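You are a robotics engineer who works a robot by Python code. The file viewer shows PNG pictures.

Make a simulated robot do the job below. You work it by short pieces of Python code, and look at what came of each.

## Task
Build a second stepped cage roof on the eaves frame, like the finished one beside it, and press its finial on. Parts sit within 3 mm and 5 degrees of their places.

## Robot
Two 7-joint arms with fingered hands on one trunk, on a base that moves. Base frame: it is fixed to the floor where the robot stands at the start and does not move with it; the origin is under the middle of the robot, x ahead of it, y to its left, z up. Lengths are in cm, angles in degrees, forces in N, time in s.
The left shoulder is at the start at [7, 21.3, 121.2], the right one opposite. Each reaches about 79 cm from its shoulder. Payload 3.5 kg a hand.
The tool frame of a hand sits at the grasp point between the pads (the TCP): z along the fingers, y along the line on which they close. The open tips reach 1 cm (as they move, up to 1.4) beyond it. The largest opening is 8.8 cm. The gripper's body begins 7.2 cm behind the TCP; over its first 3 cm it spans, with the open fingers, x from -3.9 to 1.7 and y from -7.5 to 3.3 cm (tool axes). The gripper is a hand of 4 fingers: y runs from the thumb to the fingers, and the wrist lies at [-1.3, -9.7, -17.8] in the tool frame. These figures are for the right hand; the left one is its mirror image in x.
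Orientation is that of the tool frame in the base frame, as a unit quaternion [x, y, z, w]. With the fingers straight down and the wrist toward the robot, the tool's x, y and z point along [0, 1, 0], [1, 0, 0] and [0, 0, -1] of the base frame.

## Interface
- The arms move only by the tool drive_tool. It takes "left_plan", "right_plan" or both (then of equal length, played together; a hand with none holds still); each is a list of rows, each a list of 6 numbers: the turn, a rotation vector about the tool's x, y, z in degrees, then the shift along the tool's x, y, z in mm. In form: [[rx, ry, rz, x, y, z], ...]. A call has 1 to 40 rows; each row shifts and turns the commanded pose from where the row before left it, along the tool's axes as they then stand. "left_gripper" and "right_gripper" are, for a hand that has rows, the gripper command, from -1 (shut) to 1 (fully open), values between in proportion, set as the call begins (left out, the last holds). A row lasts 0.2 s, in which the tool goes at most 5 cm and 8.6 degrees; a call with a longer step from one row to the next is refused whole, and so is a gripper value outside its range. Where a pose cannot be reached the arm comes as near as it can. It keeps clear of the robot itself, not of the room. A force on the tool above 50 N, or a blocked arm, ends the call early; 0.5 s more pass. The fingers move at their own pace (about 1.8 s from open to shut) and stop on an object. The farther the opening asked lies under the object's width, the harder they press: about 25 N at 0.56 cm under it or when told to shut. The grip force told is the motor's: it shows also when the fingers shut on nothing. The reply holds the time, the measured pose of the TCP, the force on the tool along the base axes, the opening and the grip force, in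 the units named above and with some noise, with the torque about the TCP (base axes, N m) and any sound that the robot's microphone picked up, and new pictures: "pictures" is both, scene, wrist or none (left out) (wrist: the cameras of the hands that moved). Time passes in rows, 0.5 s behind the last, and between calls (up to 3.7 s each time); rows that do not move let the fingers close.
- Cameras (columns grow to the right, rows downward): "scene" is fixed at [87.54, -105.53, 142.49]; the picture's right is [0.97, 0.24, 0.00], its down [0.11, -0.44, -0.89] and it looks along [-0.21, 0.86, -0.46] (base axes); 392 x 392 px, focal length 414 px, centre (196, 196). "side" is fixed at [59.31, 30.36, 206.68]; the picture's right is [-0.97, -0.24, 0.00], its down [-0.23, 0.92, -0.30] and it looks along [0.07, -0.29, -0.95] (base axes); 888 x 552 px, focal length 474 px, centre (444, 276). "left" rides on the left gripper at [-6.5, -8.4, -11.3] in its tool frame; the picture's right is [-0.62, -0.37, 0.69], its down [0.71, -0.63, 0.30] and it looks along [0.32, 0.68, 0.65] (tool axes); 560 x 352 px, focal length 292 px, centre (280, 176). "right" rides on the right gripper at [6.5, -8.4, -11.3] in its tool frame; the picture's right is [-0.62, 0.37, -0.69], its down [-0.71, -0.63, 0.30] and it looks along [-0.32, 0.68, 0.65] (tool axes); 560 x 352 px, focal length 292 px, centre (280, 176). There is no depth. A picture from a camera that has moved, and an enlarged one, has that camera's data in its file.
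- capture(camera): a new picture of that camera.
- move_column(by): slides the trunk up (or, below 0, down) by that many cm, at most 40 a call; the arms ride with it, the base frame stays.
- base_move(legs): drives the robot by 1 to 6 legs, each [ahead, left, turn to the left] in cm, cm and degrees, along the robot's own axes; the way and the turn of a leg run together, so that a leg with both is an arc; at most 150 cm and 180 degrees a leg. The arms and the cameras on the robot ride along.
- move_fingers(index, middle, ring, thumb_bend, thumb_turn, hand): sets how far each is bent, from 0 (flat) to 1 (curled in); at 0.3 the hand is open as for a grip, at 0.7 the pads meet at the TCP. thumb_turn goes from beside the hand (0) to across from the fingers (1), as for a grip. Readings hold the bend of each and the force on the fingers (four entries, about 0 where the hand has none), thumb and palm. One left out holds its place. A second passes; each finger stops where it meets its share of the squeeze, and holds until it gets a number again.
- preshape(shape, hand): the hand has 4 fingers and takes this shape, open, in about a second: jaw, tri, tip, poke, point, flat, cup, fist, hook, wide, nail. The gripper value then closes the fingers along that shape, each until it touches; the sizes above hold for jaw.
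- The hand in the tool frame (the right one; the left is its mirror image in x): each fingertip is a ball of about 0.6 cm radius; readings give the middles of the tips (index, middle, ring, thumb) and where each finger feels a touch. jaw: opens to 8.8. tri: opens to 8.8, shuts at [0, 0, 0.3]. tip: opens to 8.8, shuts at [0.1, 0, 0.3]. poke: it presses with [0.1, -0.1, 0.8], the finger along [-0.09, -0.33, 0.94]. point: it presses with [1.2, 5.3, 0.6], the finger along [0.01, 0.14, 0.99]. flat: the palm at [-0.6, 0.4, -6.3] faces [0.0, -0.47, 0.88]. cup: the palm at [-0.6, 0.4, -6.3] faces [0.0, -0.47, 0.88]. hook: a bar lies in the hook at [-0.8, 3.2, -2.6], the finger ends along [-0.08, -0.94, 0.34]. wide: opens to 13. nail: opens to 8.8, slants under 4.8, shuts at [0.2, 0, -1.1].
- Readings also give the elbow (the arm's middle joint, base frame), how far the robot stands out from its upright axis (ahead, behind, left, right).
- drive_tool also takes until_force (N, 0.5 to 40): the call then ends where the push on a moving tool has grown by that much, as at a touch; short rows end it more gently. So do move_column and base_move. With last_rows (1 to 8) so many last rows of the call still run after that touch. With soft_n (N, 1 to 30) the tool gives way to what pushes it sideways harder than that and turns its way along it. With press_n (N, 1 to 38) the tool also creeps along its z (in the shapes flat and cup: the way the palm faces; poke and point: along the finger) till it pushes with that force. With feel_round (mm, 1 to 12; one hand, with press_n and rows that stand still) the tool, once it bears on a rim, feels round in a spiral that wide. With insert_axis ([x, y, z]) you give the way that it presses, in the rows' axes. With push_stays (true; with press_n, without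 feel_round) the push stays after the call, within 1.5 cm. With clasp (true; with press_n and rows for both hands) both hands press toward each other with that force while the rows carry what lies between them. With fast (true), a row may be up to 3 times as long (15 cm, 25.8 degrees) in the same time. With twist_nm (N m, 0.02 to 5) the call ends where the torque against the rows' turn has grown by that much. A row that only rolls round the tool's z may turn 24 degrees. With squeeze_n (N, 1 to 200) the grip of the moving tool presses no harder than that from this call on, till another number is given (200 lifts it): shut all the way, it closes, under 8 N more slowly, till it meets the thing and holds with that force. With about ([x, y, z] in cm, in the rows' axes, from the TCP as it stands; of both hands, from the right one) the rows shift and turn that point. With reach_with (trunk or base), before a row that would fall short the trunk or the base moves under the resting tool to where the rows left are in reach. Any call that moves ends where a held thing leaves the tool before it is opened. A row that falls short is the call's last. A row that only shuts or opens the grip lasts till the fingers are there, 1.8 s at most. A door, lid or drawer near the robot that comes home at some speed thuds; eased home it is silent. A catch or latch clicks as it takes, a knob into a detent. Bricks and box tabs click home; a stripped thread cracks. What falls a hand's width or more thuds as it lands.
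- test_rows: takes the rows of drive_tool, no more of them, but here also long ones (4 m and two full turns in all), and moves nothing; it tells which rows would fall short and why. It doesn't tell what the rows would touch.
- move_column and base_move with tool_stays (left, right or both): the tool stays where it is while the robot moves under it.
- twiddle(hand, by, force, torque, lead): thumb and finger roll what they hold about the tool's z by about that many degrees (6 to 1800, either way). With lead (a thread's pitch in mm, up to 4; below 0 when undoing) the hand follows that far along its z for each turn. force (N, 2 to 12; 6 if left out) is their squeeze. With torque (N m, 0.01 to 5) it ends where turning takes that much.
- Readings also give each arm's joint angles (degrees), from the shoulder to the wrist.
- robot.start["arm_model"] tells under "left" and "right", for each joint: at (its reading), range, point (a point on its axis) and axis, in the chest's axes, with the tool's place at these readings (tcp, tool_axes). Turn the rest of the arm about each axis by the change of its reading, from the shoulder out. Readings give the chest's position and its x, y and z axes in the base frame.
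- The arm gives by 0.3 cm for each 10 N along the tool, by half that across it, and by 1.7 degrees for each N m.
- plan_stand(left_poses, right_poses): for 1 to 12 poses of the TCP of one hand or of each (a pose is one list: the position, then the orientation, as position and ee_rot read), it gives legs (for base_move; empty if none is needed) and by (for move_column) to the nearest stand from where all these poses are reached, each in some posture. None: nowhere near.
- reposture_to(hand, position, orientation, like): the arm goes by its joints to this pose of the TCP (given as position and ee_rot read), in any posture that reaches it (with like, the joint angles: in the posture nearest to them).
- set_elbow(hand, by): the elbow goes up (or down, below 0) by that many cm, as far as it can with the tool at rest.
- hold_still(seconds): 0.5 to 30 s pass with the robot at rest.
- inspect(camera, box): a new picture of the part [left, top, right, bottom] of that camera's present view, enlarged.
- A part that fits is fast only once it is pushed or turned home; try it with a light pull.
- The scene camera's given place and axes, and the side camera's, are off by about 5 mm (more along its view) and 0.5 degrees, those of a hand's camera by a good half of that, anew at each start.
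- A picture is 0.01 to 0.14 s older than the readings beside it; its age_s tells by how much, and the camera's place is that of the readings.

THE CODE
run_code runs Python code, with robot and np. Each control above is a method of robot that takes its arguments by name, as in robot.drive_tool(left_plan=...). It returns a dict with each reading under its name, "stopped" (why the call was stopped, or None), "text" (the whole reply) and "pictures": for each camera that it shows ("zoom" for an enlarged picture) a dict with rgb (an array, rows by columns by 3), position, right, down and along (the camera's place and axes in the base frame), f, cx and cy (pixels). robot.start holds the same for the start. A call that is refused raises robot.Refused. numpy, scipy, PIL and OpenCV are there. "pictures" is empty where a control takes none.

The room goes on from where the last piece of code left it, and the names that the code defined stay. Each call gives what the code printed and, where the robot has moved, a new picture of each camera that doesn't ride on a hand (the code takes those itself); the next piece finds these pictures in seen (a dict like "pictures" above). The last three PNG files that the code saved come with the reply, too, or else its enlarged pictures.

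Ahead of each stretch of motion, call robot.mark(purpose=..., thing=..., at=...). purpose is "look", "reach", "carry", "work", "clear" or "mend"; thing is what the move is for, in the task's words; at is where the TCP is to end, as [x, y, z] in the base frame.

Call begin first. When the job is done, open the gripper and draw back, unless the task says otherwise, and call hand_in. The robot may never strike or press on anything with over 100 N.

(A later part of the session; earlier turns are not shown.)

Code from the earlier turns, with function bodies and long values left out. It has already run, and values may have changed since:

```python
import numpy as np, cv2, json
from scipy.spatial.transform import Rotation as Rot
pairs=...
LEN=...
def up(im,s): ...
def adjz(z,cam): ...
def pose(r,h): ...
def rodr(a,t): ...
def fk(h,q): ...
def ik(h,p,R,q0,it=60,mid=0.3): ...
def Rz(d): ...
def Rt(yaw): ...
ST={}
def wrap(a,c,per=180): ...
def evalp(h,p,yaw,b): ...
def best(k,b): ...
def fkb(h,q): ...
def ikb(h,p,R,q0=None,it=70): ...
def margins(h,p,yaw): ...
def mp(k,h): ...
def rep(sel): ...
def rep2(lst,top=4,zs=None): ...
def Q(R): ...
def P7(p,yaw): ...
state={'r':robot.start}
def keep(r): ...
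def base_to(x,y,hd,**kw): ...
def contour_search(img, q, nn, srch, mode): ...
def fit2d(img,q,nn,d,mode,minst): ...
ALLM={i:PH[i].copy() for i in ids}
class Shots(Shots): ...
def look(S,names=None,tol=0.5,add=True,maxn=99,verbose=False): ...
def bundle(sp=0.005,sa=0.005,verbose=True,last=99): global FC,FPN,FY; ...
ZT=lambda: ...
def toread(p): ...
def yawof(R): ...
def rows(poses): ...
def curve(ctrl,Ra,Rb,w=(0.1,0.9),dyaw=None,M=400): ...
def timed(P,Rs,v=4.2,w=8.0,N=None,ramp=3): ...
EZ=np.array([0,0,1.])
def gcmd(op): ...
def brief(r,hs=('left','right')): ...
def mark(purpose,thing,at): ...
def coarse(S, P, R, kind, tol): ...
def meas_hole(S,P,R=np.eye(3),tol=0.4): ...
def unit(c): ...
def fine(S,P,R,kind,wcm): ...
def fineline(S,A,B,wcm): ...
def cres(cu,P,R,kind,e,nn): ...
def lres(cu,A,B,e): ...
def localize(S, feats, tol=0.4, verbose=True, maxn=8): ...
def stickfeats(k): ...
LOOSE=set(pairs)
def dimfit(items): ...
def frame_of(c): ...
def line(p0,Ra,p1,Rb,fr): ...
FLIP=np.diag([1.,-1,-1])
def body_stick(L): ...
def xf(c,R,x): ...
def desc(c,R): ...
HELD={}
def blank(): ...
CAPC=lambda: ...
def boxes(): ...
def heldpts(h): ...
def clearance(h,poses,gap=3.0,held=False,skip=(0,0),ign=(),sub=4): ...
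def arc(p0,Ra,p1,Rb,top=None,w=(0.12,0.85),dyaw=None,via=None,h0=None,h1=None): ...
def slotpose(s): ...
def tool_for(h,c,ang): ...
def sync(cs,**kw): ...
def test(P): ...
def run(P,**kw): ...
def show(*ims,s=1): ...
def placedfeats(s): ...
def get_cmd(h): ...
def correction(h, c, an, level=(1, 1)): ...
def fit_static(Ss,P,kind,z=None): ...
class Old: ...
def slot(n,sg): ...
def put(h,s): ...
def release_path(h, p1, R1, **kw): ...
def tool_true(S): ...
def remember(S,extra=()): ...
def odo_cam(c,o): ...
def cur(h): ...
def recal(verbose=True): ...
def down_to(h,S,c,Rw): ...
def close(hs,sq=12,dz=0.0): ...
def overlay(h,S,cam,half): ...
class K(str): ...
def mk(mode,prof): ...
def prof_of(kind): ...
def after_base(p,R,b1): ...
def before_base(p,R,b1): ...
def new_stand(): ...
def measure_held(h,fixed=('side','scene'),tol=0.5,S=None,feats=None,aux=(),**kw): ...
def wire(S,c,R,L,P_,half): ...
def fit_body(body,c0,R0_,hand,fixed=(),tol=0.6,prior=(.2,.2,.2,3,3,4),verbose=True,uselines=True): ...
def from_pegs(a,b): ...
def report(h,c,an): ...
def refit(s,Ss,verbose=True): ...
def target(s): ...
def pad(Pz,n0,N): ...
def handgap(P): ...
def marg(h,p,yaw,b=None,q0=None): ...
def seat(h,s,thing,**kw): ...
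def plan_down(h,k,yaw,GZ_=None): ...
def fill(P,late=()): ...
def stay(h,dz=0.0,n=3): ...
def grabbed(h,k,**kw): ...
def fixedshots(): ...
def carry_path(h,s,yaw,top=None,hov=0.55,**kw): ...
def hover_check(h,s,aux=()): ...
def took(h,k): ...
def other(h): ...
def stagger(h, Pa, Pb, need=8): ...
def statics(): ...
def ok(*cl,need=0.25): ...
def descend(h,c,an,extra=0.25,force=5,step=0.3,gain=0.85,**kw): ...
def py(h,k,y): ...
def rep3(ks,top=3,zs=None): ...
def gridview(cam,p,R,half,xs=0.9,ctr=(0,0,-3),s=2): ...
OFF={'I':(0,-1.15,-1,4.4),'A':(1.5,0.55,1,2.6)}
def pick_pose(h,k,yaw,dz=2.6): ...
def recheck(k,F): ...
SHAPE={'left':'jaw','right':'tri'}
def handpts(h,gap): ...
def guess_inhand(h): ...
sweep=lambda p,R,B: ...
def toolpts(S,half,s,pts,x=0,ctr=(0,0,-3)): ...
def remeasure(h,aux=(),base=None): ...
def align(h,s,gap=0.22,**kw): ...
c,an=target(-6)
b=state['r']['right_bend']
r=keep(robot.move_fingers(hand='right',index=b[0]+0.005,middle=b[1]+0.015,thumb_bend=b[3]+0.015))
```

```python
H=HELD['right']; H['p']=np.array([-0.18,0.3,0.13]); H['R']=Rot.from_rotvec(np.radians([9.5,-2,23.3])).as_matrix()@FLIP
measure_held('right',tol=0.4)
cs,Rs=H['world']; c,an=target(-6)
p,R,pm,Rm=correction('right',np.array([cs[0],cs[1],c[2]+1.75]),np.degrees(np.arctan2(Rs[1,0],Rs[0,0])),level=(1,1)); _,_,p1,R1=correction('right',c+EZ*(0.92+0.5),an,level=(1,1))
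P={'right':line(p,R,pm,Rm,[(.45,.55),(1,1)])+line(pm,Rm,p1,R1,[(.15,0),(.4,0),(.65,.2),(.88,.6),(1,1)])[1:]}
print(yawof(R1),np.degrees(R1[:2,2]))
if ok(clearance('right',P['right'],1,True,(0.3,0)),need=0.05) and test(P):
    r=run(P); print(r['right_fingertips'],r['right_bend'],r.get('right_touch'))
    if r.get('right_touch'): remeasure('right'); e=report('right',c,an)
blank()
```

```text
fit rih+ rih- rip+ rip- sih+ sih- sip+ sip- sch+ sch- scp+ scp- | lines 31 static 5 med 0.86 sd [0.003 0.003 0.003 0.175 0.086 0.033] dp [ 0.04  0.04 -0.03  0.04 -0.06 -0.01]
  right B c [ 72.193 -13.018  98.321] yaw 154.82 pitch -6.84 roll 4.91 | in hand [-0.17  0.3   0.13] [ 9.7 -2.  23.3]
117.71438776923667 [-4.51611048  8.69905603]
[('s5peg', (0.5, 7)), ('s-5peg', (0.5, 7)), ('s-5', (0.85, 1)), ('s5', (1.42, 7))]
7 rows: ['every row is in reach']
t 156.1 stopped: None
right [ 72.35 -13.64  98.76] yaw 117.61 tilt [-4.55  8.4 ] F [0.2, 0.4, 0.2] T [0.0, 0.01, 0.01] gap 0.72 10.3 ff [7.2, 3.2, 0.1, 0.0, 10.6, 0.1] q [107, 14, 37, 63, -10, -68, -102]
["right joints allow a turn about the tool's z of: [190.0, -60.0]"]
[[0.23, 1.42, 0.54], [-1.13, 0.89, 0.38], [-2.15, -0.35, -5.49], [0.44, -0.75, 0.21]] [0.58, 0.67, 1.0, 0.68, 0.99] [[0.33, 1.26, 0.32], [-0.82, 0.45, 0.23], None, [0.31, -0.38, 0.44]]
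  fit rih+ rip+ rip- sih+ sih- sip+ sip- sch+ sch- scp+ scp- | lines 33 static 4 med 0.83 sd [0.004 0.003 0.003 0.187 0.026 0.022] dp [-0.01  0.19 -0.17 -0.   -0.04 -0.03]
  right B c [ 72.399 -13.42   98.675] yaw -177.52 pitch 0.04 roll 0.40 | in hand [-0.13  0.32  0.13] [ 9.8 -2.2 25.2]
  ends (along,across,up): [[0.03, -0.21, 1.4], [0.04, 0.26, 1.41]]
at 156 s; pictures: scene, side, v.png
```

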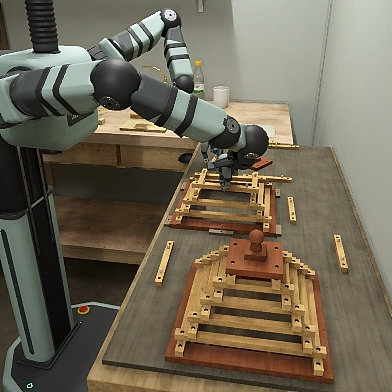

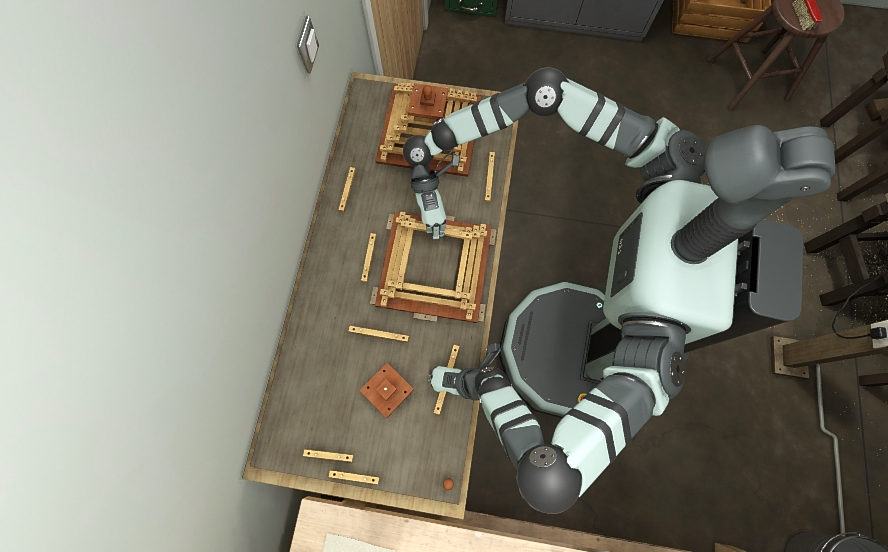

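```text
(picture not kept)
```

```python
mark('work','press the first stick of the sixth course onto its pegs',correction('right',c,an)[2])
r=descend('right',c,an,force=4); print(r['right_fingertips']); remeasure('right'); e=report('right',c,an); blank()
```

```text
t 158.0 stopped: None
right [ 72.65 -13.64  97.24] yaw 119.81 tilt [-4.61  8.81] F [1.1, -0.2, 2.9] T [0.02, -0.03, 0.03] gap 0.37 10.4 ff [6.9, 3.4, 0.1, 0.1, 10.1, 0.1] q [104, 13, 36, 60, -11, -70, -104]
["right joints allow a turn about the tool's z of: [200.0, -50.0]"]
[[0.2, 1.29, 0.63], [-1.16, 0.81, 0.37], [-2.15, -0.35, -5.49], [0.45, -0.53, 0.15]]
  fit rih+ rip+ rip- sih+ sih- sip+ sip- sch+ sch- scp+ scp- | lines 33 static 5 med 0.74 sd [0.003 0.003 0.003 0.195 0.027 0.023] dp [ 0.    0.17 -0.18 -0.01 -0.1  -0.04]
  right B c [ 72.502 -13.498  97.268] yaw -175.47 pitch -0.02 roll -0.01 | in hand [-0.13  0.38  0.04] [ 9.8 -1.8 25.1]
  ends (along,across,up): [[0.13, -0.04, 0.0], [0.13, -0.08, -0.0]]
at 158 s; pictures: scene, side, v.png
```

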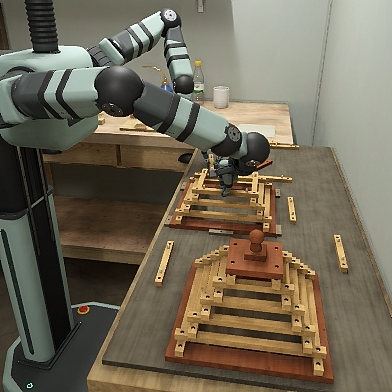

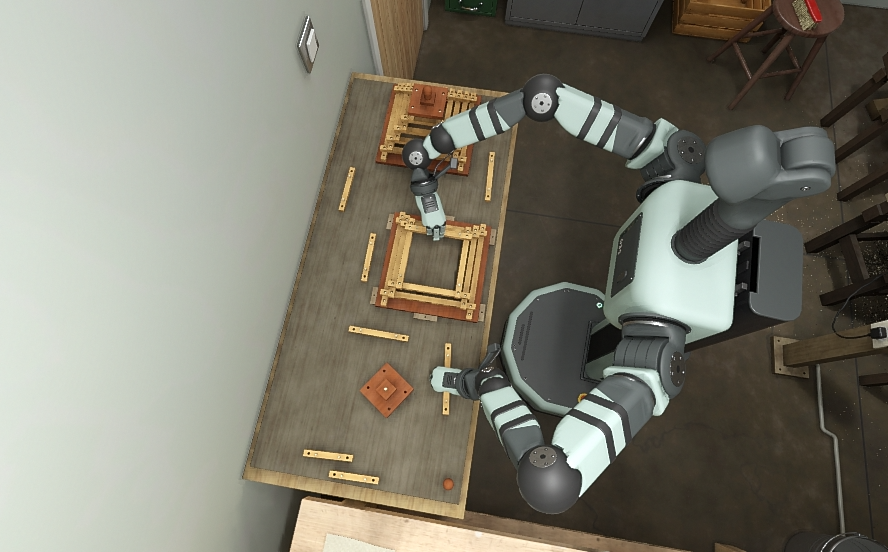

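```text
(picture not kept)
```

```python
put('right',-6); HELD.pop('left'); OFF.pop('B')
tp,tR=pick_pose('right','C',0,3.2); pre,cv=release_path('right',tp,tR,top=104,w=(0.2,0.9)); PR=pre+[pre[-1]]+timed(*cv)
p,R=get_cmd('left'); pm=cur('left')[0]; p0=np.array([p[0],p[1],max(p[2],pm[2])+0.1]); PL=[(p,R),(p0,R),(p0,R),(p0,R)]+[(p0+EZ*z_,R) for z_ in(.5,1.4,2.1,2.4)]
P=fill({'right':PR,'left':PL})
if ok(clearance('right',P['right'],4.2,False,(1.5,0)),clearance('right',[(tp,tR)]*2,8.8)) and test(P):
    mark('reach','first stick of the seventh course (left hand regrips its stick)',tp)
    r=run(P,left_gripper=gcmd(3.4),right_gripper=gcmd(4.2))
    for h in('left','right'):
        r=keep(robot.preshape(shape='jaw',hand=h)); SHAPE[h]='jaw'
    brief(r); F=fixedshots(); refit(5,F); refit(-5,F); refit(-6,F)
    SL=Shots('left'); localize(SL,statics()); show(SL.base,Shots('right').base)
```

```text
[('s-6', (1.05, 6)), ('s-4', (2.02, 6)), ('s-6peg', (2.61, 7)), ('C', (2.69, 24))] [('roof2', (1.77, 1)), ('roof0', (2.23, 1)), ('roof1', (2.31, 1)), ('mat', (3.1, 1))]
24 rows: ['every row is in reach']
t 163.4 stopped: None
right [ 63.74 -36.04  93.17] yaw 7.68 tilt [-0.1   0.24] F [-0.7, 0.5, 0.8] T [-0.04, 0.0, 0.01] gap 4.24 0.2 ff [0.1, 0.0, 0.0, 0.1, 0.1, 0.0] q [137, 50, 12, 129, 19, 27, -44]
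left [62.   20.39 92.81] yaw 4.27 tilt [-0.25  0.07] F [-0.8, 0.3, -0.2] T [-0.01, 0.0, 0.02] gap 3.34 0.0 ff [0.0, 0.0, 0.0, 0.0, 0.0, 0.0] q [139, 48, 8, 132, 22, 34, -31]
["left joints allow a turn about the tool's z of: [200.0, -230.0]", "right joints allow a turn about the tool's z of: [240.0, -190.0]"]
t 165.2 stopped: None
left [62.01 20.38 92.81] yaw 4.27 tilt [-0.25  0.07] F [-0.3, -0.1, -0.2] T [0.0, 0.02, -0.02] gap 8.58 0.1 ff [0.0, 0.0, 0.0, 0.0, 0.0, 0.0] q [139, 48, 8, 132, 22, 34, -31]
right [ 63.74 -36.07  93.2 ] yaw 7.68 tilt [-0.1   0.24] F [0.4, -0.6, 0.3] T [0.02, -0.03, 0.02] gap 8.62 0.1 ff [0.0, 0.0, 0.1, 0.0, 0.0, 0.0] q [137, 50, 12, 129, 19, 27, -44]
  s5 sih+ sih- sip+ sch- scp+ moved [ 0.07 -0.02  0.    0.   -0.02  0.26] | off ideal [ 0.02 -0.16 -0.  ] 0.12 res 1.6
  s-5 sih+ sih- sip+ sch- scp+ moved [ 0.1  -0.1   0.    0.   -0.01  0.46] | off ideal [ 0.02 -0.15 -0.  ] 0.17 res 2.4
  s-6 sih+ sih- sip+ sip- sch+ sch- scp+ scp- moved [-0.04 -0.02  0.    0.   -0.01  0.03] | off ideal [ 0.01 -0.17 -0.01] -0.16 res 0.9
left dp [ 0.035 -0.159 -0.039  0.028  0.03  -0.047] {'Kh1': 0.2, 'Kp1': 0.4, 'Kp0': 0.3}
at 165 s; pictures: scene, side, v.png
```

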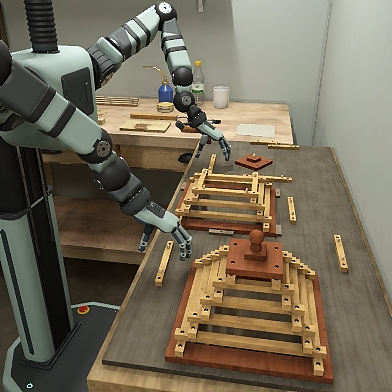

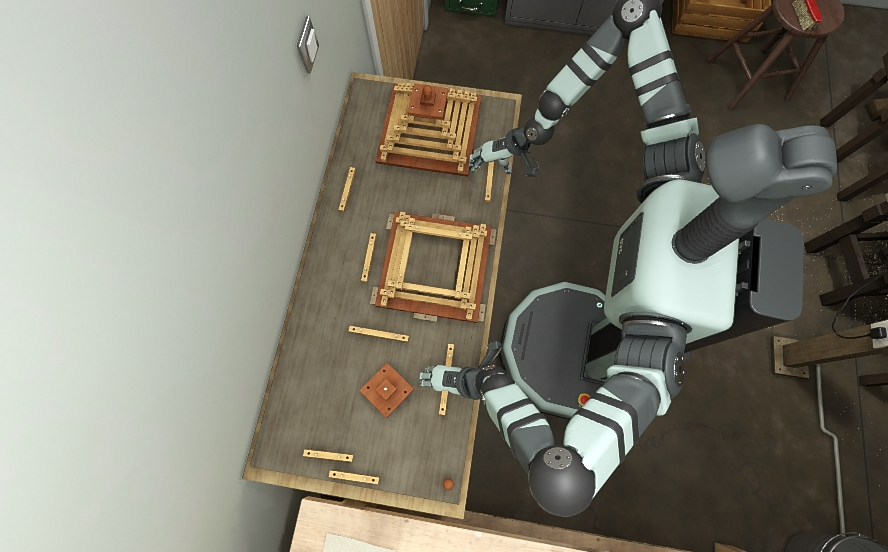

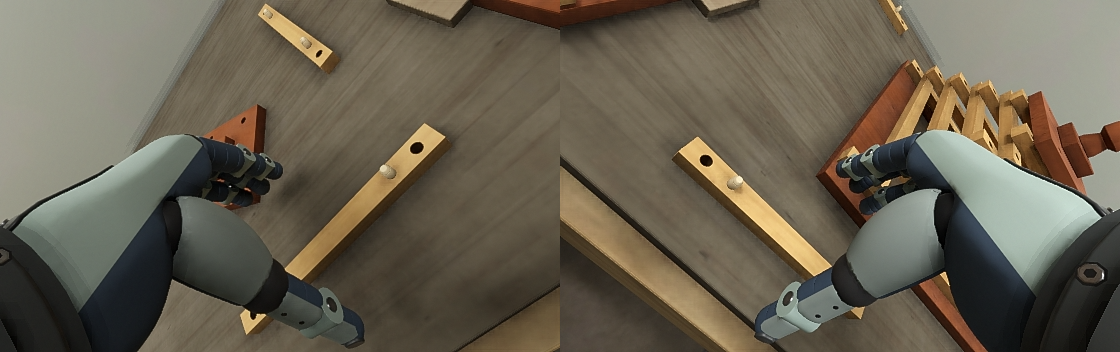

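```python
def remeasure_loose(k,S,F):
    c,R=fit_body(body_stick(LEN[k]),ST[k]['c'],Rz(ST[k]['ang']),S,F,0.7); print(k,desc(c,R)); c[2]=ZT()
    ST[k]=dict(c=c,ang=np.degrees(np.arctan2(R[1,0],R[0,0])),L=LEN[k]); d=Rz(ST[k]['ang'])[:,0]*LEN[k]/2; ALLM[pairs[k][0]]=c-d; ALLM[pairs[k][1]]=c+d
remeasure_loose('N',SL,F); LOOSE.add('N'); recheck('C',F)
def touch_down(h,k,yaw,op=3.0,sq=15,wait=0):
    S=Shots(h); localize(S,statics(),0.5,verbose=False,maxn=8); p,R=tool_true(S); tp,tR=pick_pose(h,k,yaw,-0.25); dz=p[2]-tp[2]; n=int(np.ceil(dz/0.42))
    Pz=line(p,R,tp,tR,[(0.5,0.02)]*(wait>0)+[(1,0.04)]*max(wait-1,0)+[(min(1,(i+1)/2) if not wait else 1,(i+1)/n) for i in range(n)]); Pz.append((tp+EZ*0.1,tR))
    if not(ok(clearance(h,Pz,op,ign=('mat',k)),need=0.1) and test({h:Pz})): return None
    return run({h:Pz},until_force=2.5,last_rows=1,squeeze_n=sq,**{h+'_gripper':gcmd(op)})
def lock(h,f=0.66,t=0.71):
    r=keep(robot.move_fingers(hand=h,index=f,middle=f,ring=f,thumb_bend=t)); brief(r,[h]); print(r[h+'_bend']); return r
PRE={'left':0,'right':0}
mark('mend','second stick of the sixth course, gripped anew',pick_pose('left','N',0,0.2)[0])
r=touch_down('left','N',0,wait=2); print(r['left_fingertips'],r.get('left_touch'))
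r=lock('left'); grabbed('left','N'); blank()
```

```text
fit leh- lep- sih+ sih- sip+ sip- sch+ sch- scp+ scp- | lines 25 static 3 med 0.7 sd [0.003 0.004 0.006 0.059 0.296 0.023] dp [ 0.03 -0.16 -0.07 -0.01  0.07 -0.09]
N c [61.967 20.168 90.077] yaw 96.37 pitch 0.03 roll 0.42
C moved [None, [0.0, 0.0]]
[('Npeg', (2.71, 8)), ('cap', (3.46, 10)), ('capboss', (6.79, 10)), ('cappeg', (8.78, 10))]
11 rows: ['every row is in reach']
t 167.8 stopped: stopped in row 11 (left hand): the force on the tool changed by as much as was asked; the commanded pose now lies on the row's line, as far along as the tool got
left [61.85 20.15 90.22] yaw 6.14 tilt [0.08 0.09] F [-0.1, 0.5, 0.5] T [-0.04, -0.01, 0.0] gap 3.07 0.1 ff [0.0, 0.1, 0.1, 0.0, 0.0, 0.0] q [132, 47, 9, 131, 20, 38, -30]
["left joints allow a turn about the tool's z of: [210.0, -230.0]", "stopped in row 11 (left hand): the force on the tool changed by as much as was asked; the commanded pose now lies on the row's line, as far along as the tool got"]
[[-0.57, 2.03, 0.33], [0.97, 2.08, 0.28], [2.29, 1.99, 0.02], [-0.01, -2.19, 0.2]] None
t 169.2 stopped: None
left [61.76 20.19 90.44] yaw 5.97 tilt [0.24 0.09] F [-0.6, -0.9, 1.6] T [-0.03, -0.01, -0.01] gap 0.82 10.1 ff [3.7, 4.1, 2.4, 0.1, 9.8, 0.0] q [132, 47, 9, 131, 20, 38, -30]
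[0.59, 0.62, 0.66, 0.72, 1.0]
  left tips [[-0.47, 1.59, 0.51], [0.93, 1.29, 0.51], [2.28, 1.07, 0.02], [-0.2, -0.74, 0.25]] touch [[-0.55, 1.32, 0.53], [0.81, 0.92, 0.37], [2.22, 0.71, -0.02], [-0.18, -0.29, 0.36]]
  fit leh+ leh- lep- sih+ sih- sip+ sip- sch+ sch- scp+ scp- | lines 26 static 2 med 0.56 sd [0.003 0.004 0.007 0.1   0.214 0.023] dp [ 0.03 -0.11 -0.07 -0.25 -0.1  -0.03]
  left N c [62.223 20.131 90.142] yaw 110.03 pitch 0.43 roll -0.17 | in hand [-0.02  0.28  0.31] [  0.1   0.3 -13.8]
at 174 s; pictures: scene, side, v.png
```

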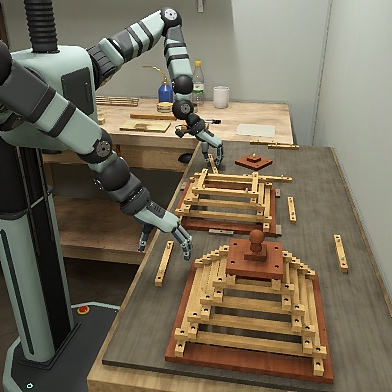

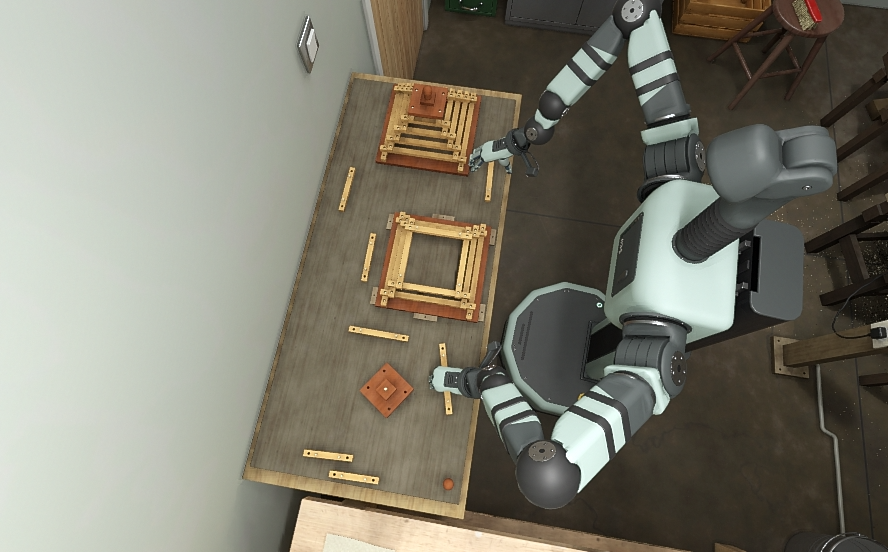

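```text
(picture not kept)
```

```python
for i in range(2):
    r=keep(robot.hold_still(seconds=0.5)); print(r['clock'],r['left_finger_gap'],r['left_grasp_force'],r['left_finger forces'],r['left_fingertips'],r['left_bend'],r['left_wrist_force']); remeasure('left')
blank()
```

```text
176.8 0.91 12.2 [5.9, 4.8, 2.5, 0.0, 10.9, 0.0] [[-0.61, 1.64, 0.44], [0.99, 1.23, 0.35], [2.31, 0.9, 0.01], [-0.25, -0.86, 0.35]] [0.59, 0.64, 0.68, 0.71, 1.0] [0.1, 0.7, 2.2]
  fit leh+ leh- lep- sih+ sih- sip+ sip- sch+ sch- scp- | lines 25 static 2 med 0.65 sd [0.003 0.004 0.007 0.104 0.211 0.023] dp [ 0.04 -0.1  -0.07 -0.21 -0.06  0.05]
  left N c [62.222 20.128 90.137] yaw 110.05 pitch 0.44 roll -0.16 | in hand [-0.02  0.29  0.31] [  0.1   0.3 -13.9]
182.7 0.91 12.1 [5.9, 4.6, 2.4, 0.1, 11.0, 0.0] [[-0.61, 1.64, 0.44], [0.99, 1.23, 0.35], [2.31, 0.9, 0.01], [-0.25, -0.86, 0.35]] [0.59, 0.64, 0.68, 0.71, 1.0] [0.4, 1.6, 1.4]
  fit leh+ leh- lep- sih+ sih- sip+ sip- sch+ sch- scp- | lines 25 static 2 med 0.62 sd [0.003 0.004 0.008 0.104 0.207 0.023] dp [ 0.03 -0.1  -0.08 -0.21 -0.03  0.05]
  left N c [62.222 20.127 90.139] yaw 110.09 pitch 0.44 roll -0.17 | in hand [-0.02  0.29  0.31] [  0.1   0.3 -13.9]
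at 188 s; pictures: scene, side, v.png
```

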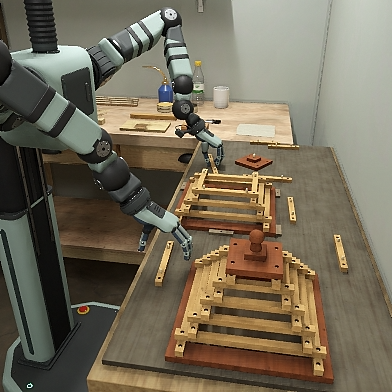

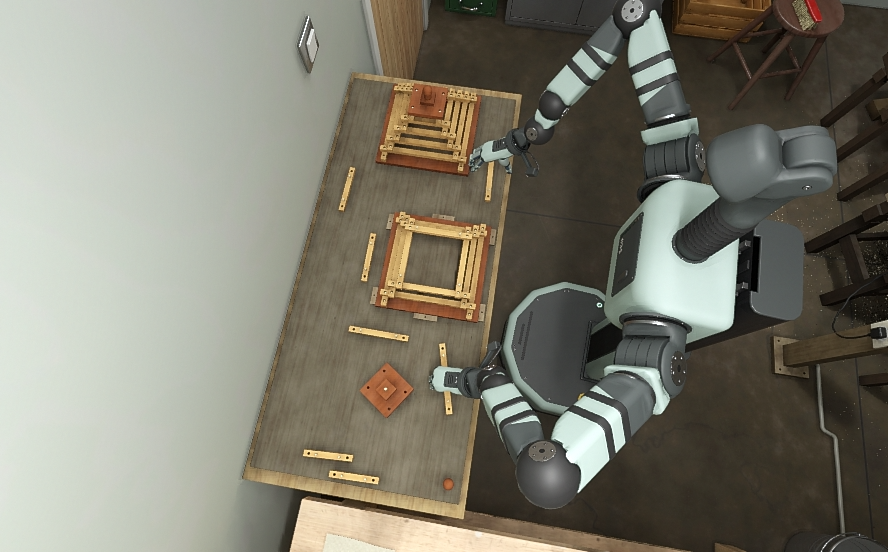

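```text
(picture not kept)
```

```python
PL=carry_path('left',6,-95,top=103.5,w=(0.15,0.85))
pR,RR=get_cmd('right'); q,Rq=pick_pose('right','C',0,2.0)
P=fill({'left':PL,'right':line(pR,RR,q,Rq,[(0,0)]*4+[(.3,.3),(.7,.7),(1,1)])})
if ok(clearance('left',P['left'],1.0,True,(1.5,0)),clearance('right',P['right'],3)) and test(P):
    mark('carry','second stick of the sixth course',PL[-1][0])
    r=run(P,right_gripper=gcmd(3.0)); print(r['left_fingertips'],r['left_bend']); e=hover_check('left',6)
blank()
```

```text
[('s5peg', (0.55, 19)), ('s-5peg', (0.56, 19)), ('s5', (1.47, 19)), ('s-5', (1.48, 19))] [('C', (1.4, 19)), ('mat', (1.9, 19)), ('Cpeg', (2.06, 7)), ('roof2', (2.97, 7))]
19 rows: ['every row is in reach']
t 196.0 stopped: None
left [71.67 -0.98 99.11] yaw -99.07 tilt [-0.58 -0.07] F [0.5, -0.4, -0.3] T [0.01, -0.02, 0.0] gap 0.95 10.4 ff [3.8, 4.6, 2.2, 0.0, 10.8, 0.0] q [120, 18, 29, 83, -4, -48, -94]
right [ 63.56 -36.03  92.14] yaw 7.68 tilt [-0.1   0.24] F [0.9, 0.8, 0.6] T [-0.01, 0.04, -0.01] gap 3.0 0.1 ff [0.1, 0.0, 0.0, 0.0, 0.1, 0.0] q [135, 51, 12, 129, 17, 29, -45]
["left joints allow a turn about the tool's z of: [140.0, -180.0]", "right joints allow a turn about the tool's z of: [240.0, -190.0]"]
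[[-0.61, 1.64, 0.44], [0.99, 1.23, 0.35], [2.33, 0.83, -0.12], [-0.25, -0.86, 0.35]] [0.58, 0.65, 0.69, 0.71, 1.0]
  fit leh+ leh- lep+ lep- sih- sip- sch+ sch- scp+ | lines 28 static 7 med 0.82 sd [0.003 0.003 0.004 0.187 0.033 0.025] dp [-0.09 -0.14  0.09  0.02 -0.13 -0.  ]
  left N c [71.63  -1.284 98.904] yaw 6.61 pitch 1.94 roll -0.01 | in hand [-0.03  0.29  0.33] [  0.3   2.4 -15.7]
  s5 sih- sch- scp+ lep+ moved [ 0.01  0.    0.01 -0.   -0.06 -0.03] | off ideal [ 0.03 -0.15  0.01] 0.09 res 1.0
  s-5 sih+ sih- sip+ sch- scp+ leh+ leh- lep+ moved [ 0.    0.    0.    0.   -0.02  0.01] | off ideal [ 0.02 -0.14 -0.  ] 0.18 res 20.2
  ends (along,across,up): [[0.17, -0.11, 1.86], [0.19, -0.59, 1.38]]
at 196 s; pictures: scene, side, v.png
```

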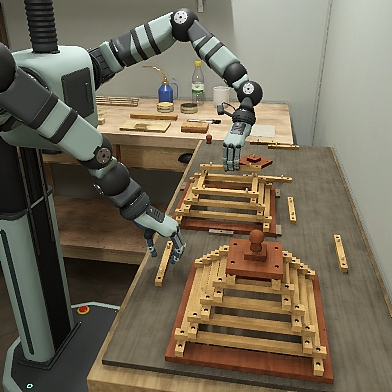

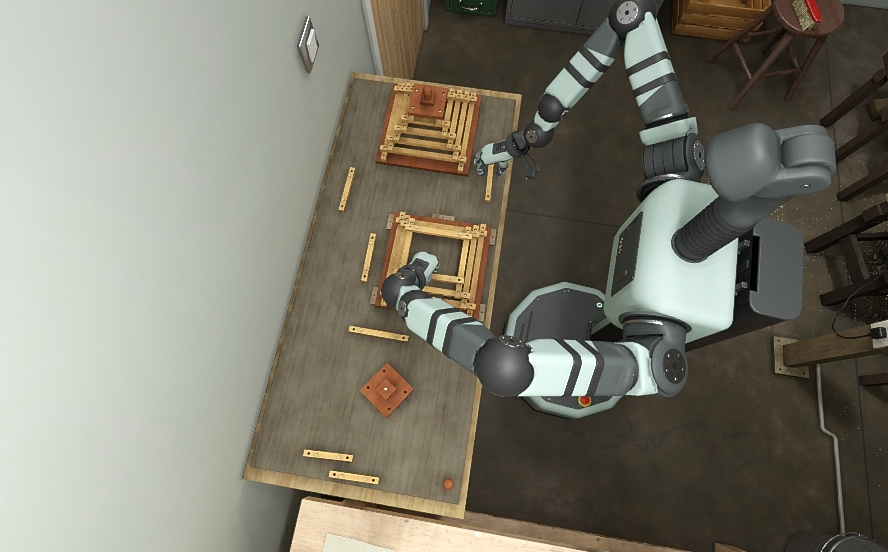

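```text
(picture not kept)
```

```python
import inspect as _i
e=seat('left',6,'sixth-course stick (left side)',force=4)
print(state['r']['left_fingertips'])
```

```text
t 197.9 stopped: None
left [71.43 -0.58 97.41] yaw -101.01 tilt [-2.22 -0.37] F [-0.3, 0.6, 4.0] T [0.02, 0.04, -0.02] gap 0.95 11.7 ff [3.7, 4.9, 2.3, 0.0, 11.1, 0.0] q [117, 18, 29, 80, -5, -50, -96]
["left joints allow a turn about the tool's z of: [150.0, -180.0]"]
  fit leh+ leh- lep+ lep- sih- sip- sch+ sch- scp+ | lines 28 static 7 med 0.78 sd [0.003 0.003 0.004 0.186 0.03  0.025] dp [-0.13 -0.04  0.05 -0.1  -0.03  0.03]
  left N c [71.394 -0.913 97.262] yaw 4.83 pitch 0.02 roll -0.18 | in hand [-0.03  0.28  0.29] [  0.3   2.2 -15.8]
  ends (along,across,up): [[-0.03, 0.06, -0.02], [-0.03, 0.02, -0.03]]
[[-0.61, 1.64, 0.44], [1.01, 1.11, 0.34], [2.33, 0.83, -0.12], [-0.25, -0.86, 0.35]]
at 198 s; pictures: scene, side, 2652_zoom.png, 2653_zoom.png, 2654_zoom.png
```

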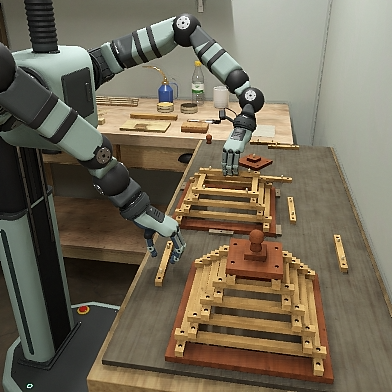

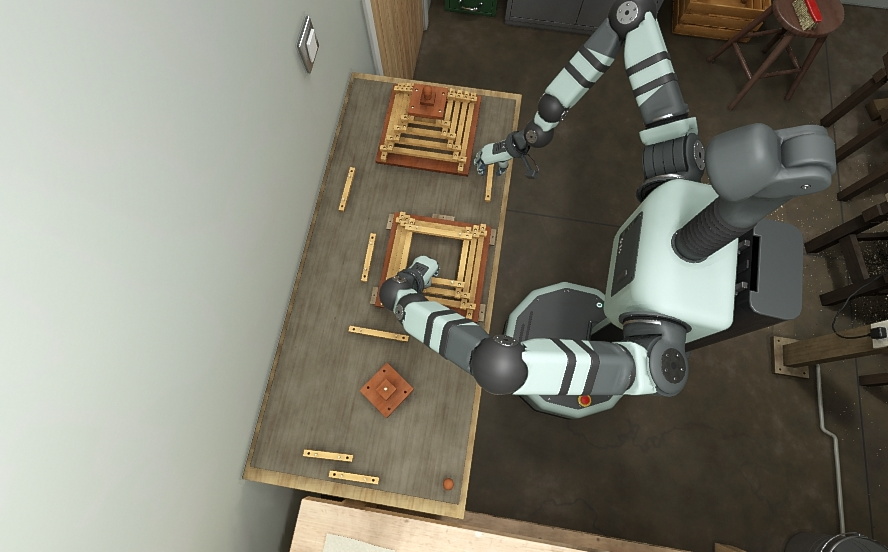

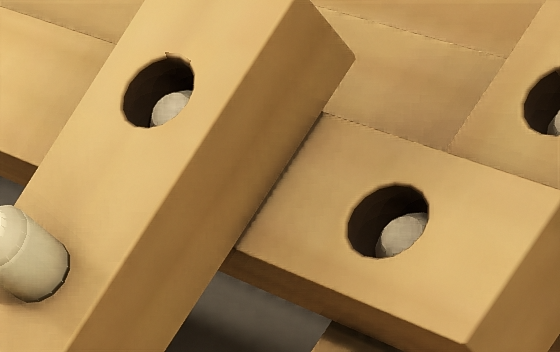

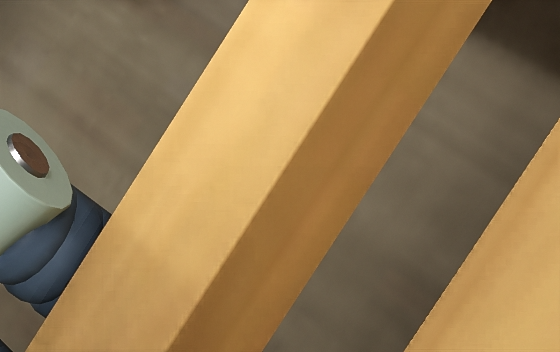

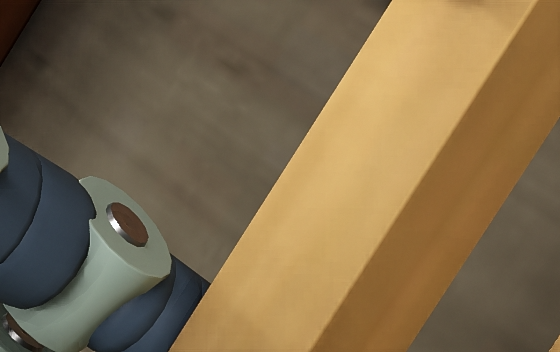

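```python
for h in('left','right'):
    for s in(7,-7):
        c,an=slotpose(s); print(h,s,c.round(1),[(y,marg(h,c+EZ*0.3,y)[0],marg(h,c+EZ*7,y)[0]) for y in(-12,5,20)])
print('K',[(y,marg('left',ST['K']['c']+EZ*0.3,y)) for y in(-86,94)])
S=Shots('right'); localize(S,statics(),0.5,verbose=True); F=fixedshots()
remeasure_loose('C',S,F)
print(tool_true(S)[0].round(2),pick_pose('right','C',0,0)[0].round(2),yawof(tool_true(S)[1]),yawof(pick_pose('right','C',0,0)[1]))
print(state['r']['right_bend'],state['r']['left_bend'],state['r']['right_fingertips'])
show(robot.capture(camera='right')['pictures']['right']['rgb'])
```

```text
left 7 [77.3 -6.6 98.5] [(-12, 31, 32), (5, 24, 24), (20, 16, 16)]
left -7 [66.5 -7.5 98.5] [(-12, 27, 26), (5, 21, 24), (20, 14, 16)]
right 7 [77.3 -6.6 98.5] [(-12, 12, 11), (5, 18, 18), (20, 22, 22)]
right -7 [66.5 -7.5 98.5] [(-12, 12, 14), (5, 20, 22), (20, 25, 27)]
K [(-86, (17, [92, 23, 36, 37, 2, -65, -106])), (94, (4, [91, -18, -14, 34, 48, -62, 68]))]
right dp [-0.007 -0.023  0.085 -0.03   0.054 -0.069] {'Ch1': 0.1, 'Cp1': 0.5, 'm8-1+1': 0.7, 'm8+1+1': 81.2, 'm5+1+1': 1.3, 'm3+1+1': 1.6, 'Fh0': 1.5}
  fit rih+ rip+ sih+ sip+ sch+ sch- scp+ scp- | lines 12 static 6 med 0.77 sd [0.003 0.004 0.004 0.05  0.281 0.025] dp [-0.07 -0.05  0.13 -0.07  0.21 -0.18]
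C c [ 63.658 -35.942  90.07 ] yaw 97.60 pitch 0.03 roll 0.29
[ 63.61 -36.05  92.13] [ 63.66 -35.94  90.07] 7.6694288078133726 7.5963697529834056
[0.56, 0.56, 0.56, 0.56, 1.0] [0.58, 0.65, 0.7, 0.71, 1.0] [[0.48, 2.15, 0.29], [-0.99, 2.12, 0.26], [-2.32, 2.17, -0.06], [0.04, -2.18, 0.19]]
at 198 s; pictures: v.png
```

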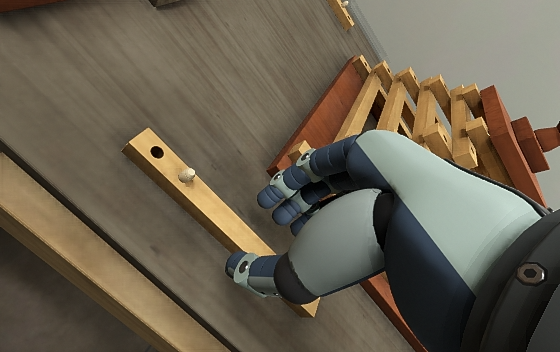

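```python
put('left',6)
def lock(h,i=0.68,m=0.655,r_=0.64,t=0.67):
    r=keep(robot.move_fingers(hand=h,index=i,middle=m,ring=r_,thumb_bend=t)); brief(r,[h]); print(r[h+'_bend']); return r
mark('reach','seventh-course stick',pick_pose('right','C',0,0.1)[0])
r=touch_down('right','C',0)
if r is not None:
    lock('right'); c,R=grabbed('right','C')
    show(robot.capture(camera='right')['pictures']['right']['rgb'])
```

```text
[('Cpeg', (1.94, 1)), ('roof0', (2.04, 6)), ('roof2', (2.26, 6)), ('roof1', (3.01, 6))]
7 rows: ['every row is in reach']
t 199.8 stopped: stopped in row 7 (right hand): the force on the tool changed by as much as was asked; the commanded pose now lies on the row's line, as far along as the tool got
right [ 63.86 -35.76  90.19] yaw 7.6 tilt [ 0.01 -0.16] F [0.3, 0.3, 0.9] T [-0.01, 0.03, -0.01] gap 3.0 0.0 ff [0.3, 0.2, 0.1, 0.0, 0.1, 0.0] q [130, 49, 13, 127, 15, 31, -47]
["right joints allow a turn about the tool's z of: [240.0, -200.0]", "stopped in row 7 (right hand): the force on the tool changed by as much as was asked; the commanded pose now lies on the row's line, as far along as the tool got"]
t 201.0 stopped: None
right [ 63.87 -35.72  90.37] yaw 7.6 tilt [ 0.17 -0.15] F [0.4, -0.4, 2.7] T [-0.03, -0.05, 0.02] gap 0.87 4.9 ff [3.2, 2.9, 0.1, 0.0, 3.4, 0.0] q [130, 49, 13, 127, 15, 31, -47]
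[0.62, 0.63, 0.64, 0.66, 1.0]
  right tips [[0.43, 1.3, 0.53], [-1.05, 1.25, 0.47], [-2.31, 1.27, 0.13], [0.0, -1.07, 0.26]] touch [[0.51, 1.05, 0.56], [-0.68, 0.98, 1.01], None, [-0.09, -0.56, 0.3]]
  fit rih+ rih- rip+ sih+ sip+ sch- scp- | lines 11 static 4 med 0.78 sd [0.004 0.01  0.009 0.101 0.228 0.03 ] dp [-0.05  0.11 -0.02 -0.09  0.34 -0.35]
  right C c [ 64.018 -35.95   90.108] yaw 94.04 pitch -0.38 roll 4.13 | in hand [-0.15  0.21  0.27] [4.4 0.4 3.6]
at 201 s; pictures: scene, side, v.png
```

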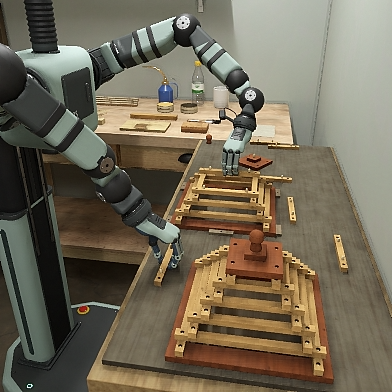

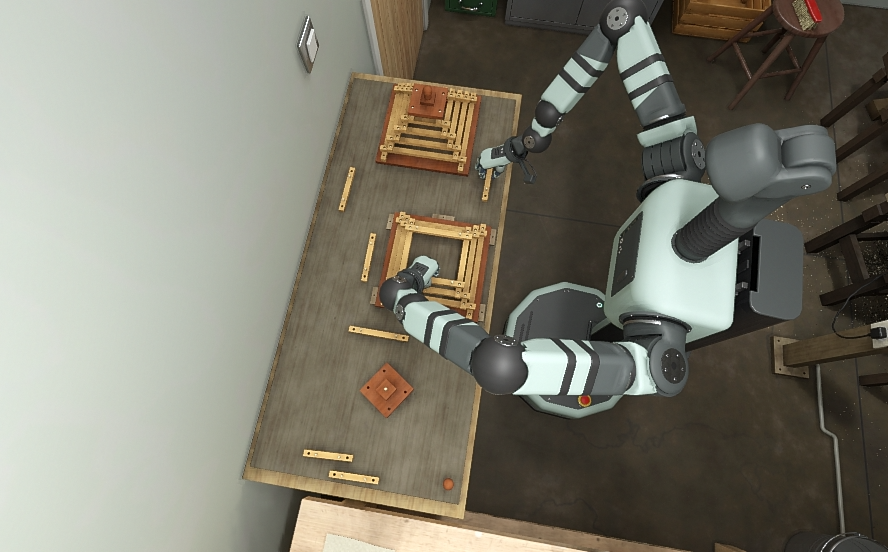

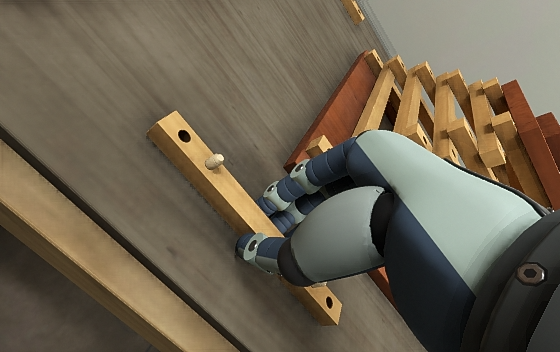

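```python
r=keep(robot.move_fingers(hand='right',thumb_bend=0.69)); brief(r,['right']); print(r['right_bend'],r['right_fingertips'],r['right_touch'])
remeasure('right')
show(robot.capture(camera='right')['pictures']['right']['rgb'])
```

```text
t 201.9 stopped: None
right [ 63.77 -35.76  90.45] yaw 7.6 tilt [ 0.17 -0.15] F [-0.6, 0.0, 4.4] T [0.01, -0.05, -0.01] gap 0.78 9.5 ff [5.6, 4.5, 0.5, 0.0, 8.3, 0.1] q [130, 50, 13, 127, 15, 31, -46]
[0.61, 0.62, 0.64, 0.7, 1.0] [[0.43, 1.3, 0.53], [-1.05, 1.25, 0.47], [-2.3, 1.37, 0.08], [-0.12, -0.91, 0.45]] [[0.47, 1.11, 0.64], [-0.78, 0.98, 0.71], [-2.29, 0.85, -0.04], [-0.14, -0.46, 0.5]]
  fit rih+ rih- rip+ sih+ sip+ sch- scp- | lines 11 static 4 med 0.78 sd [0.004 0.009 0.008 0.097 0.244 0.028] dp [-0.05  0.01  0.1  -0.12  0.26 -0.33]
  right C c [ 64.021 -36.05   90.063] yaw 95.49 pitch -0.41 roll 0.98 | in hand [-0.24  0.26  0.34] [1.2 0.3 2.1]
at 202 s; pictures: scene, side, v.png
```

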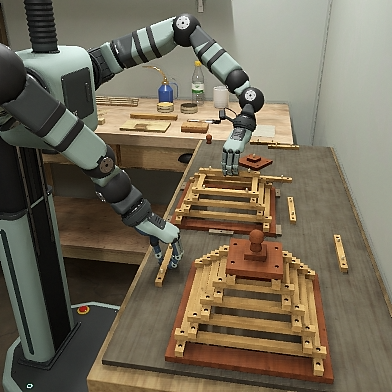

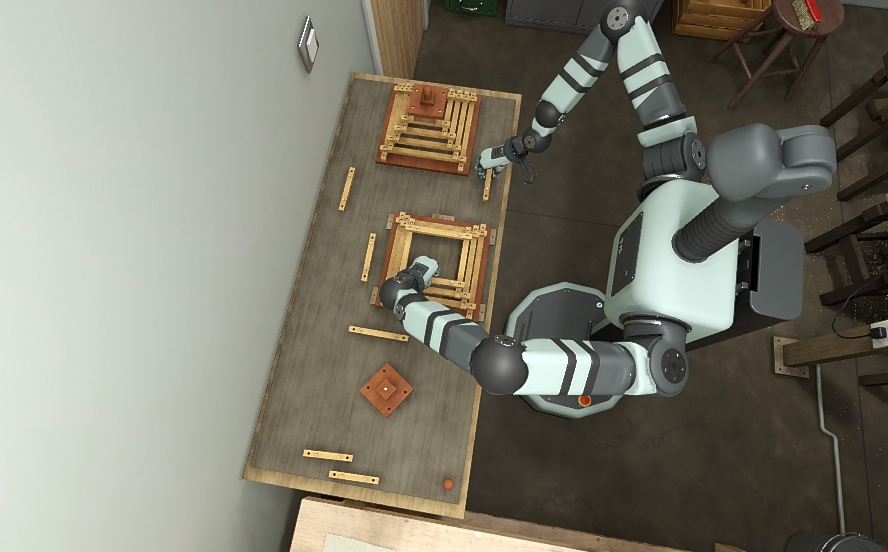

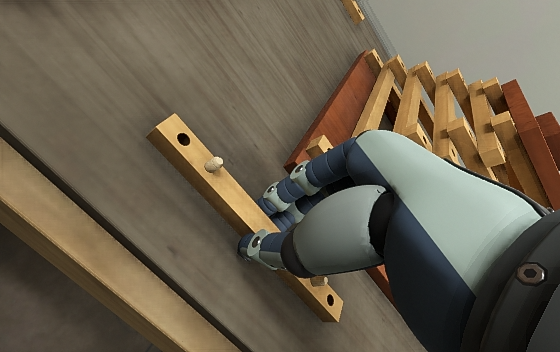

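```python
def lock(h,i=0.68,m=0.655,r_=0.64,t=0.69):
    r=keep(robot.move_fingers(hand=h,index=i,middle=m,ring=r_,thumb_bend=t)); brief(r,[h]); print(r[h+'_bend']); return r
F=fixedshots(); refit(6,F); refit(-6,F); recheck('K',F)
tp,tR=pick_pose('left','K',-90,2.2)
pre,cv=release_path('left',tp,tR,top=104.5); PL=pre+timed(*cv)[1:]
PR=carry_path('right',-7,5,top=107)
P=stagger('left',PL,PR)
print(handgap(P),len(PL),len(PR))
good=ok(clearance('left',P['left'],3.0,skip=(1.0,0),ign=('s6',)),clearance('right',P['right'],1.4,held=True,skip=(1.5,0))) and test(P)
print(good,tp,yawof(tR),PR[-1][0],yawof(PR[-1][1]))
```

```text
s6 sih- sip- sch+ sch- scp+ moved [-0.02  0.01  0.01  0.   -0.01  0.05] | off ideal [-0.04 -0.1  -0.  ] 0.16 res 2.0
  s-6 sih+ sih- sip+ sip- sch+ sch- scp+ scp- moved [-0.01  0.04  0.   -0.    0.02  0.16] | off ideal [ 0.   -0.13 -0.  ] -0.0 res 1.1
K moved [[0.01, -0.02], [0.01, -0.01]]
17.2 13 14
[('K', (1.54, 12)), ('mat', (2.1, 13)), ('Kpeg', (2.11, 12)), ('s4', (2.58, 4))] [('s-6peg', (0.55, 13)), ('s6peg', (0.55, 13)), ('s-6', (1.47, 13)), ('s6', (1.47, 13))]
13 rows: ['every row is in reach']
True [80.989565   13.65945109 92.26863961] -85.77930079236444 [ 66.23581805  -7.43425711 100.2707899 ] 7.038528406570388
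at 202 s; pictures: scene, side, 2755_zoom.png, 2756_zoom.png, 2757_zoom.png
```

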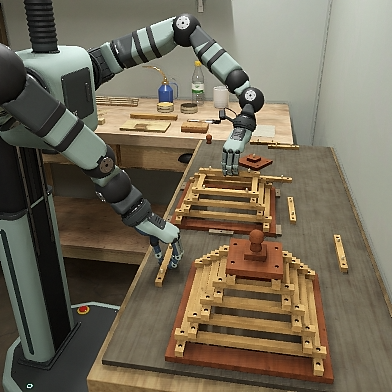

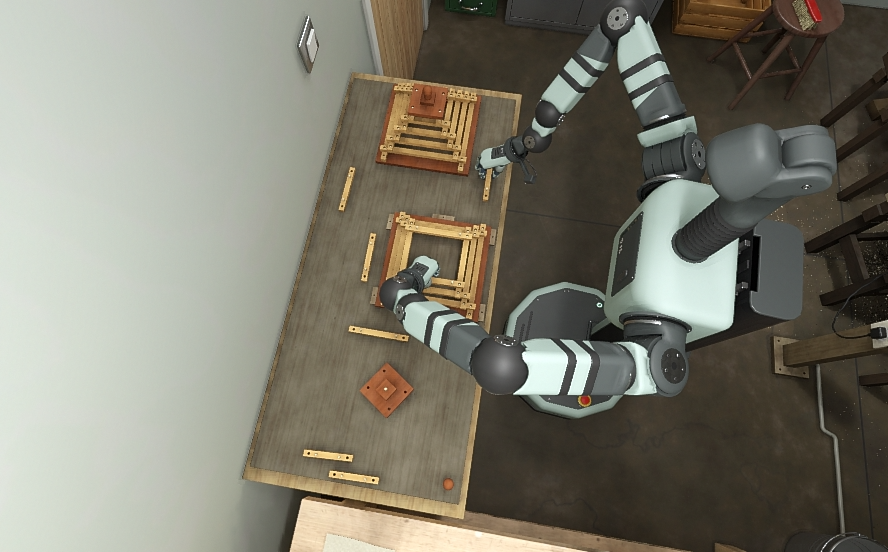

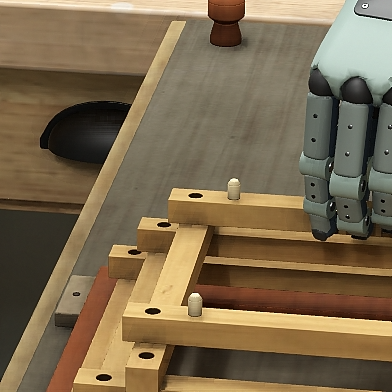

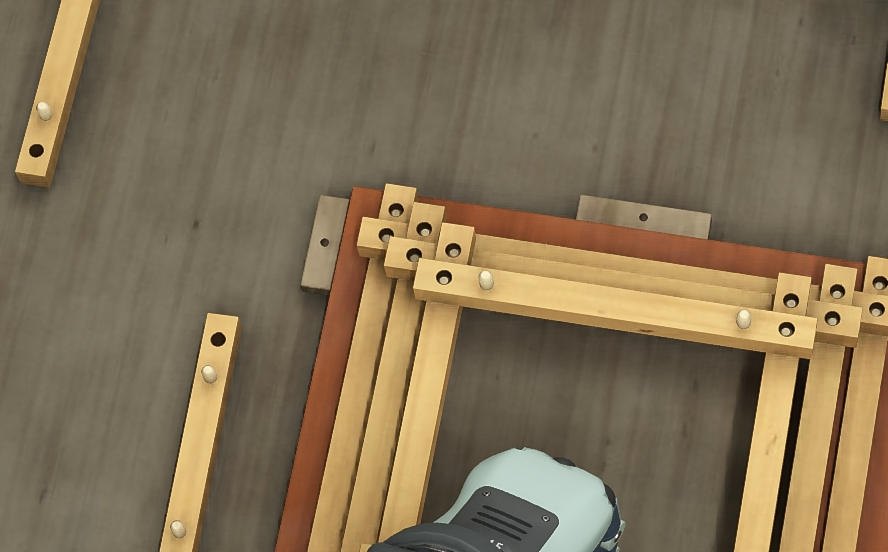

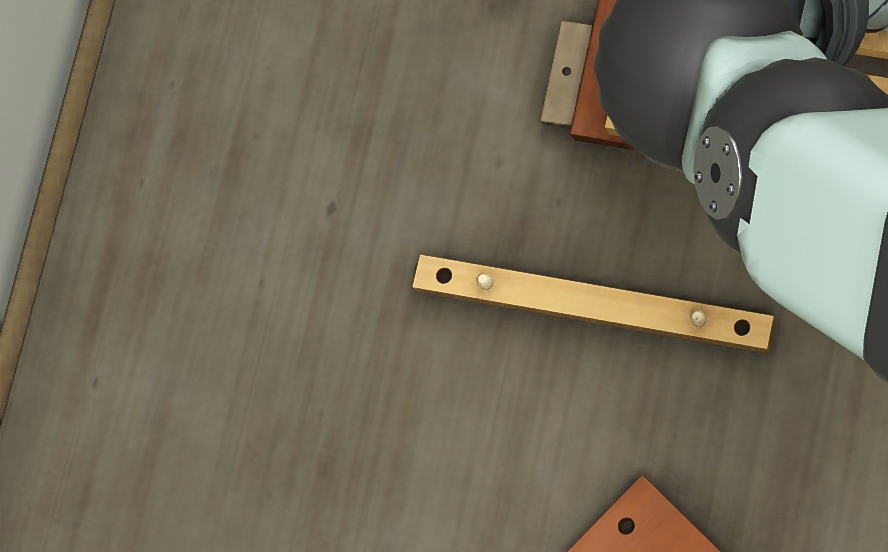

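```python
mark('carry','seventh-course stick (near side)',PR[-1][0])
r=run(P,left_gripper=gcmd(3.0))
print(r['right_fingertips'],r['right_touch'])
e=hover_check('right',-7)
show(robot.capture(camera='right')['pictures']['right']['rgb'],robot.capture(camera='left')['pictures']['left']['rgb'])
```

```text
t 205.6 stopped: None
left [80.94 13.7  92.26] yaw -85.54 tilt [-0.22 -0.35] F [1.2, -0.1, 0.3] T [-0.01, -0.02, 0.0] gap 3.14 0.1 ff [0.1, 0.1, 0.0, 0.0, 0.0, 0.0] q [96, 24, 30, 42, -10, -64, -95]
right [ 66.02  -7.66 100.28] yaw 7.12 tilt [ 1.39 -0.15] F [0.9, -0.4, 0.6] T [-0.02, -0.03, -0.02] gap 0.53 6.4 ff [4.7, 1.4, 0.1, 0.0, 6.2, 0.0] q [138, -9, 45, 116, 40, 11, 20]
["left joints allow a turn about the tool's z of: [10.0, -160.0]", "right joints allow a turn about the tool's z of: [20.0, -200.0]"]
[[0.3, 1.23, 0.46], [-1.0, 1.14, 0.51], [-2.35, 1.31, -0.02], [0.14, -0.75, 0.26]] [[0.32, 1.01, 0.51], [-0.92, 0.73, 0.46], None, [0.03, -0.51, 0.41]]
  fit rih+ rih- rip+ sih+ sip+ sch- scp- | lines 12 static 2 med 0.65 sd [0.004 0.005 0.008 0.047 0.233 0.034] dp [ 0.01  0.06 -0.07 -0.01  0.03 -0.04]
  right C c [66.286 -7.838 99.883] yaw 87.02 pitch 1.96 roll 2.62 | in hand [-0.23  0.24  0.4 ] [ 3.7  2.5 10.1]
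  s6 sih+ sih- sip+ sip- sch+ scp+ scp- rih+ rih- rip+ rip- moved [ 0.08 -0.04 -0.01 -0.   -0.06 -0.09] | off ideal [ 0.05 -0.14 -0.01] 0.07 res 7.1
  s-6 sih+ sip+ sch+ sch- scp+ scp- rih- moved [ 0.01 -0.01  0.    0.    0.01 -0.04] | off ideal [ 0.01 -0.13 -0.  ] -0.04 res 1.5
  ends (along,across,up): [[-0.21, -0.52, 1.63], [-0.1, 1.13, 1.2]]
at 206 s; pictures: scene, side, v.png
```

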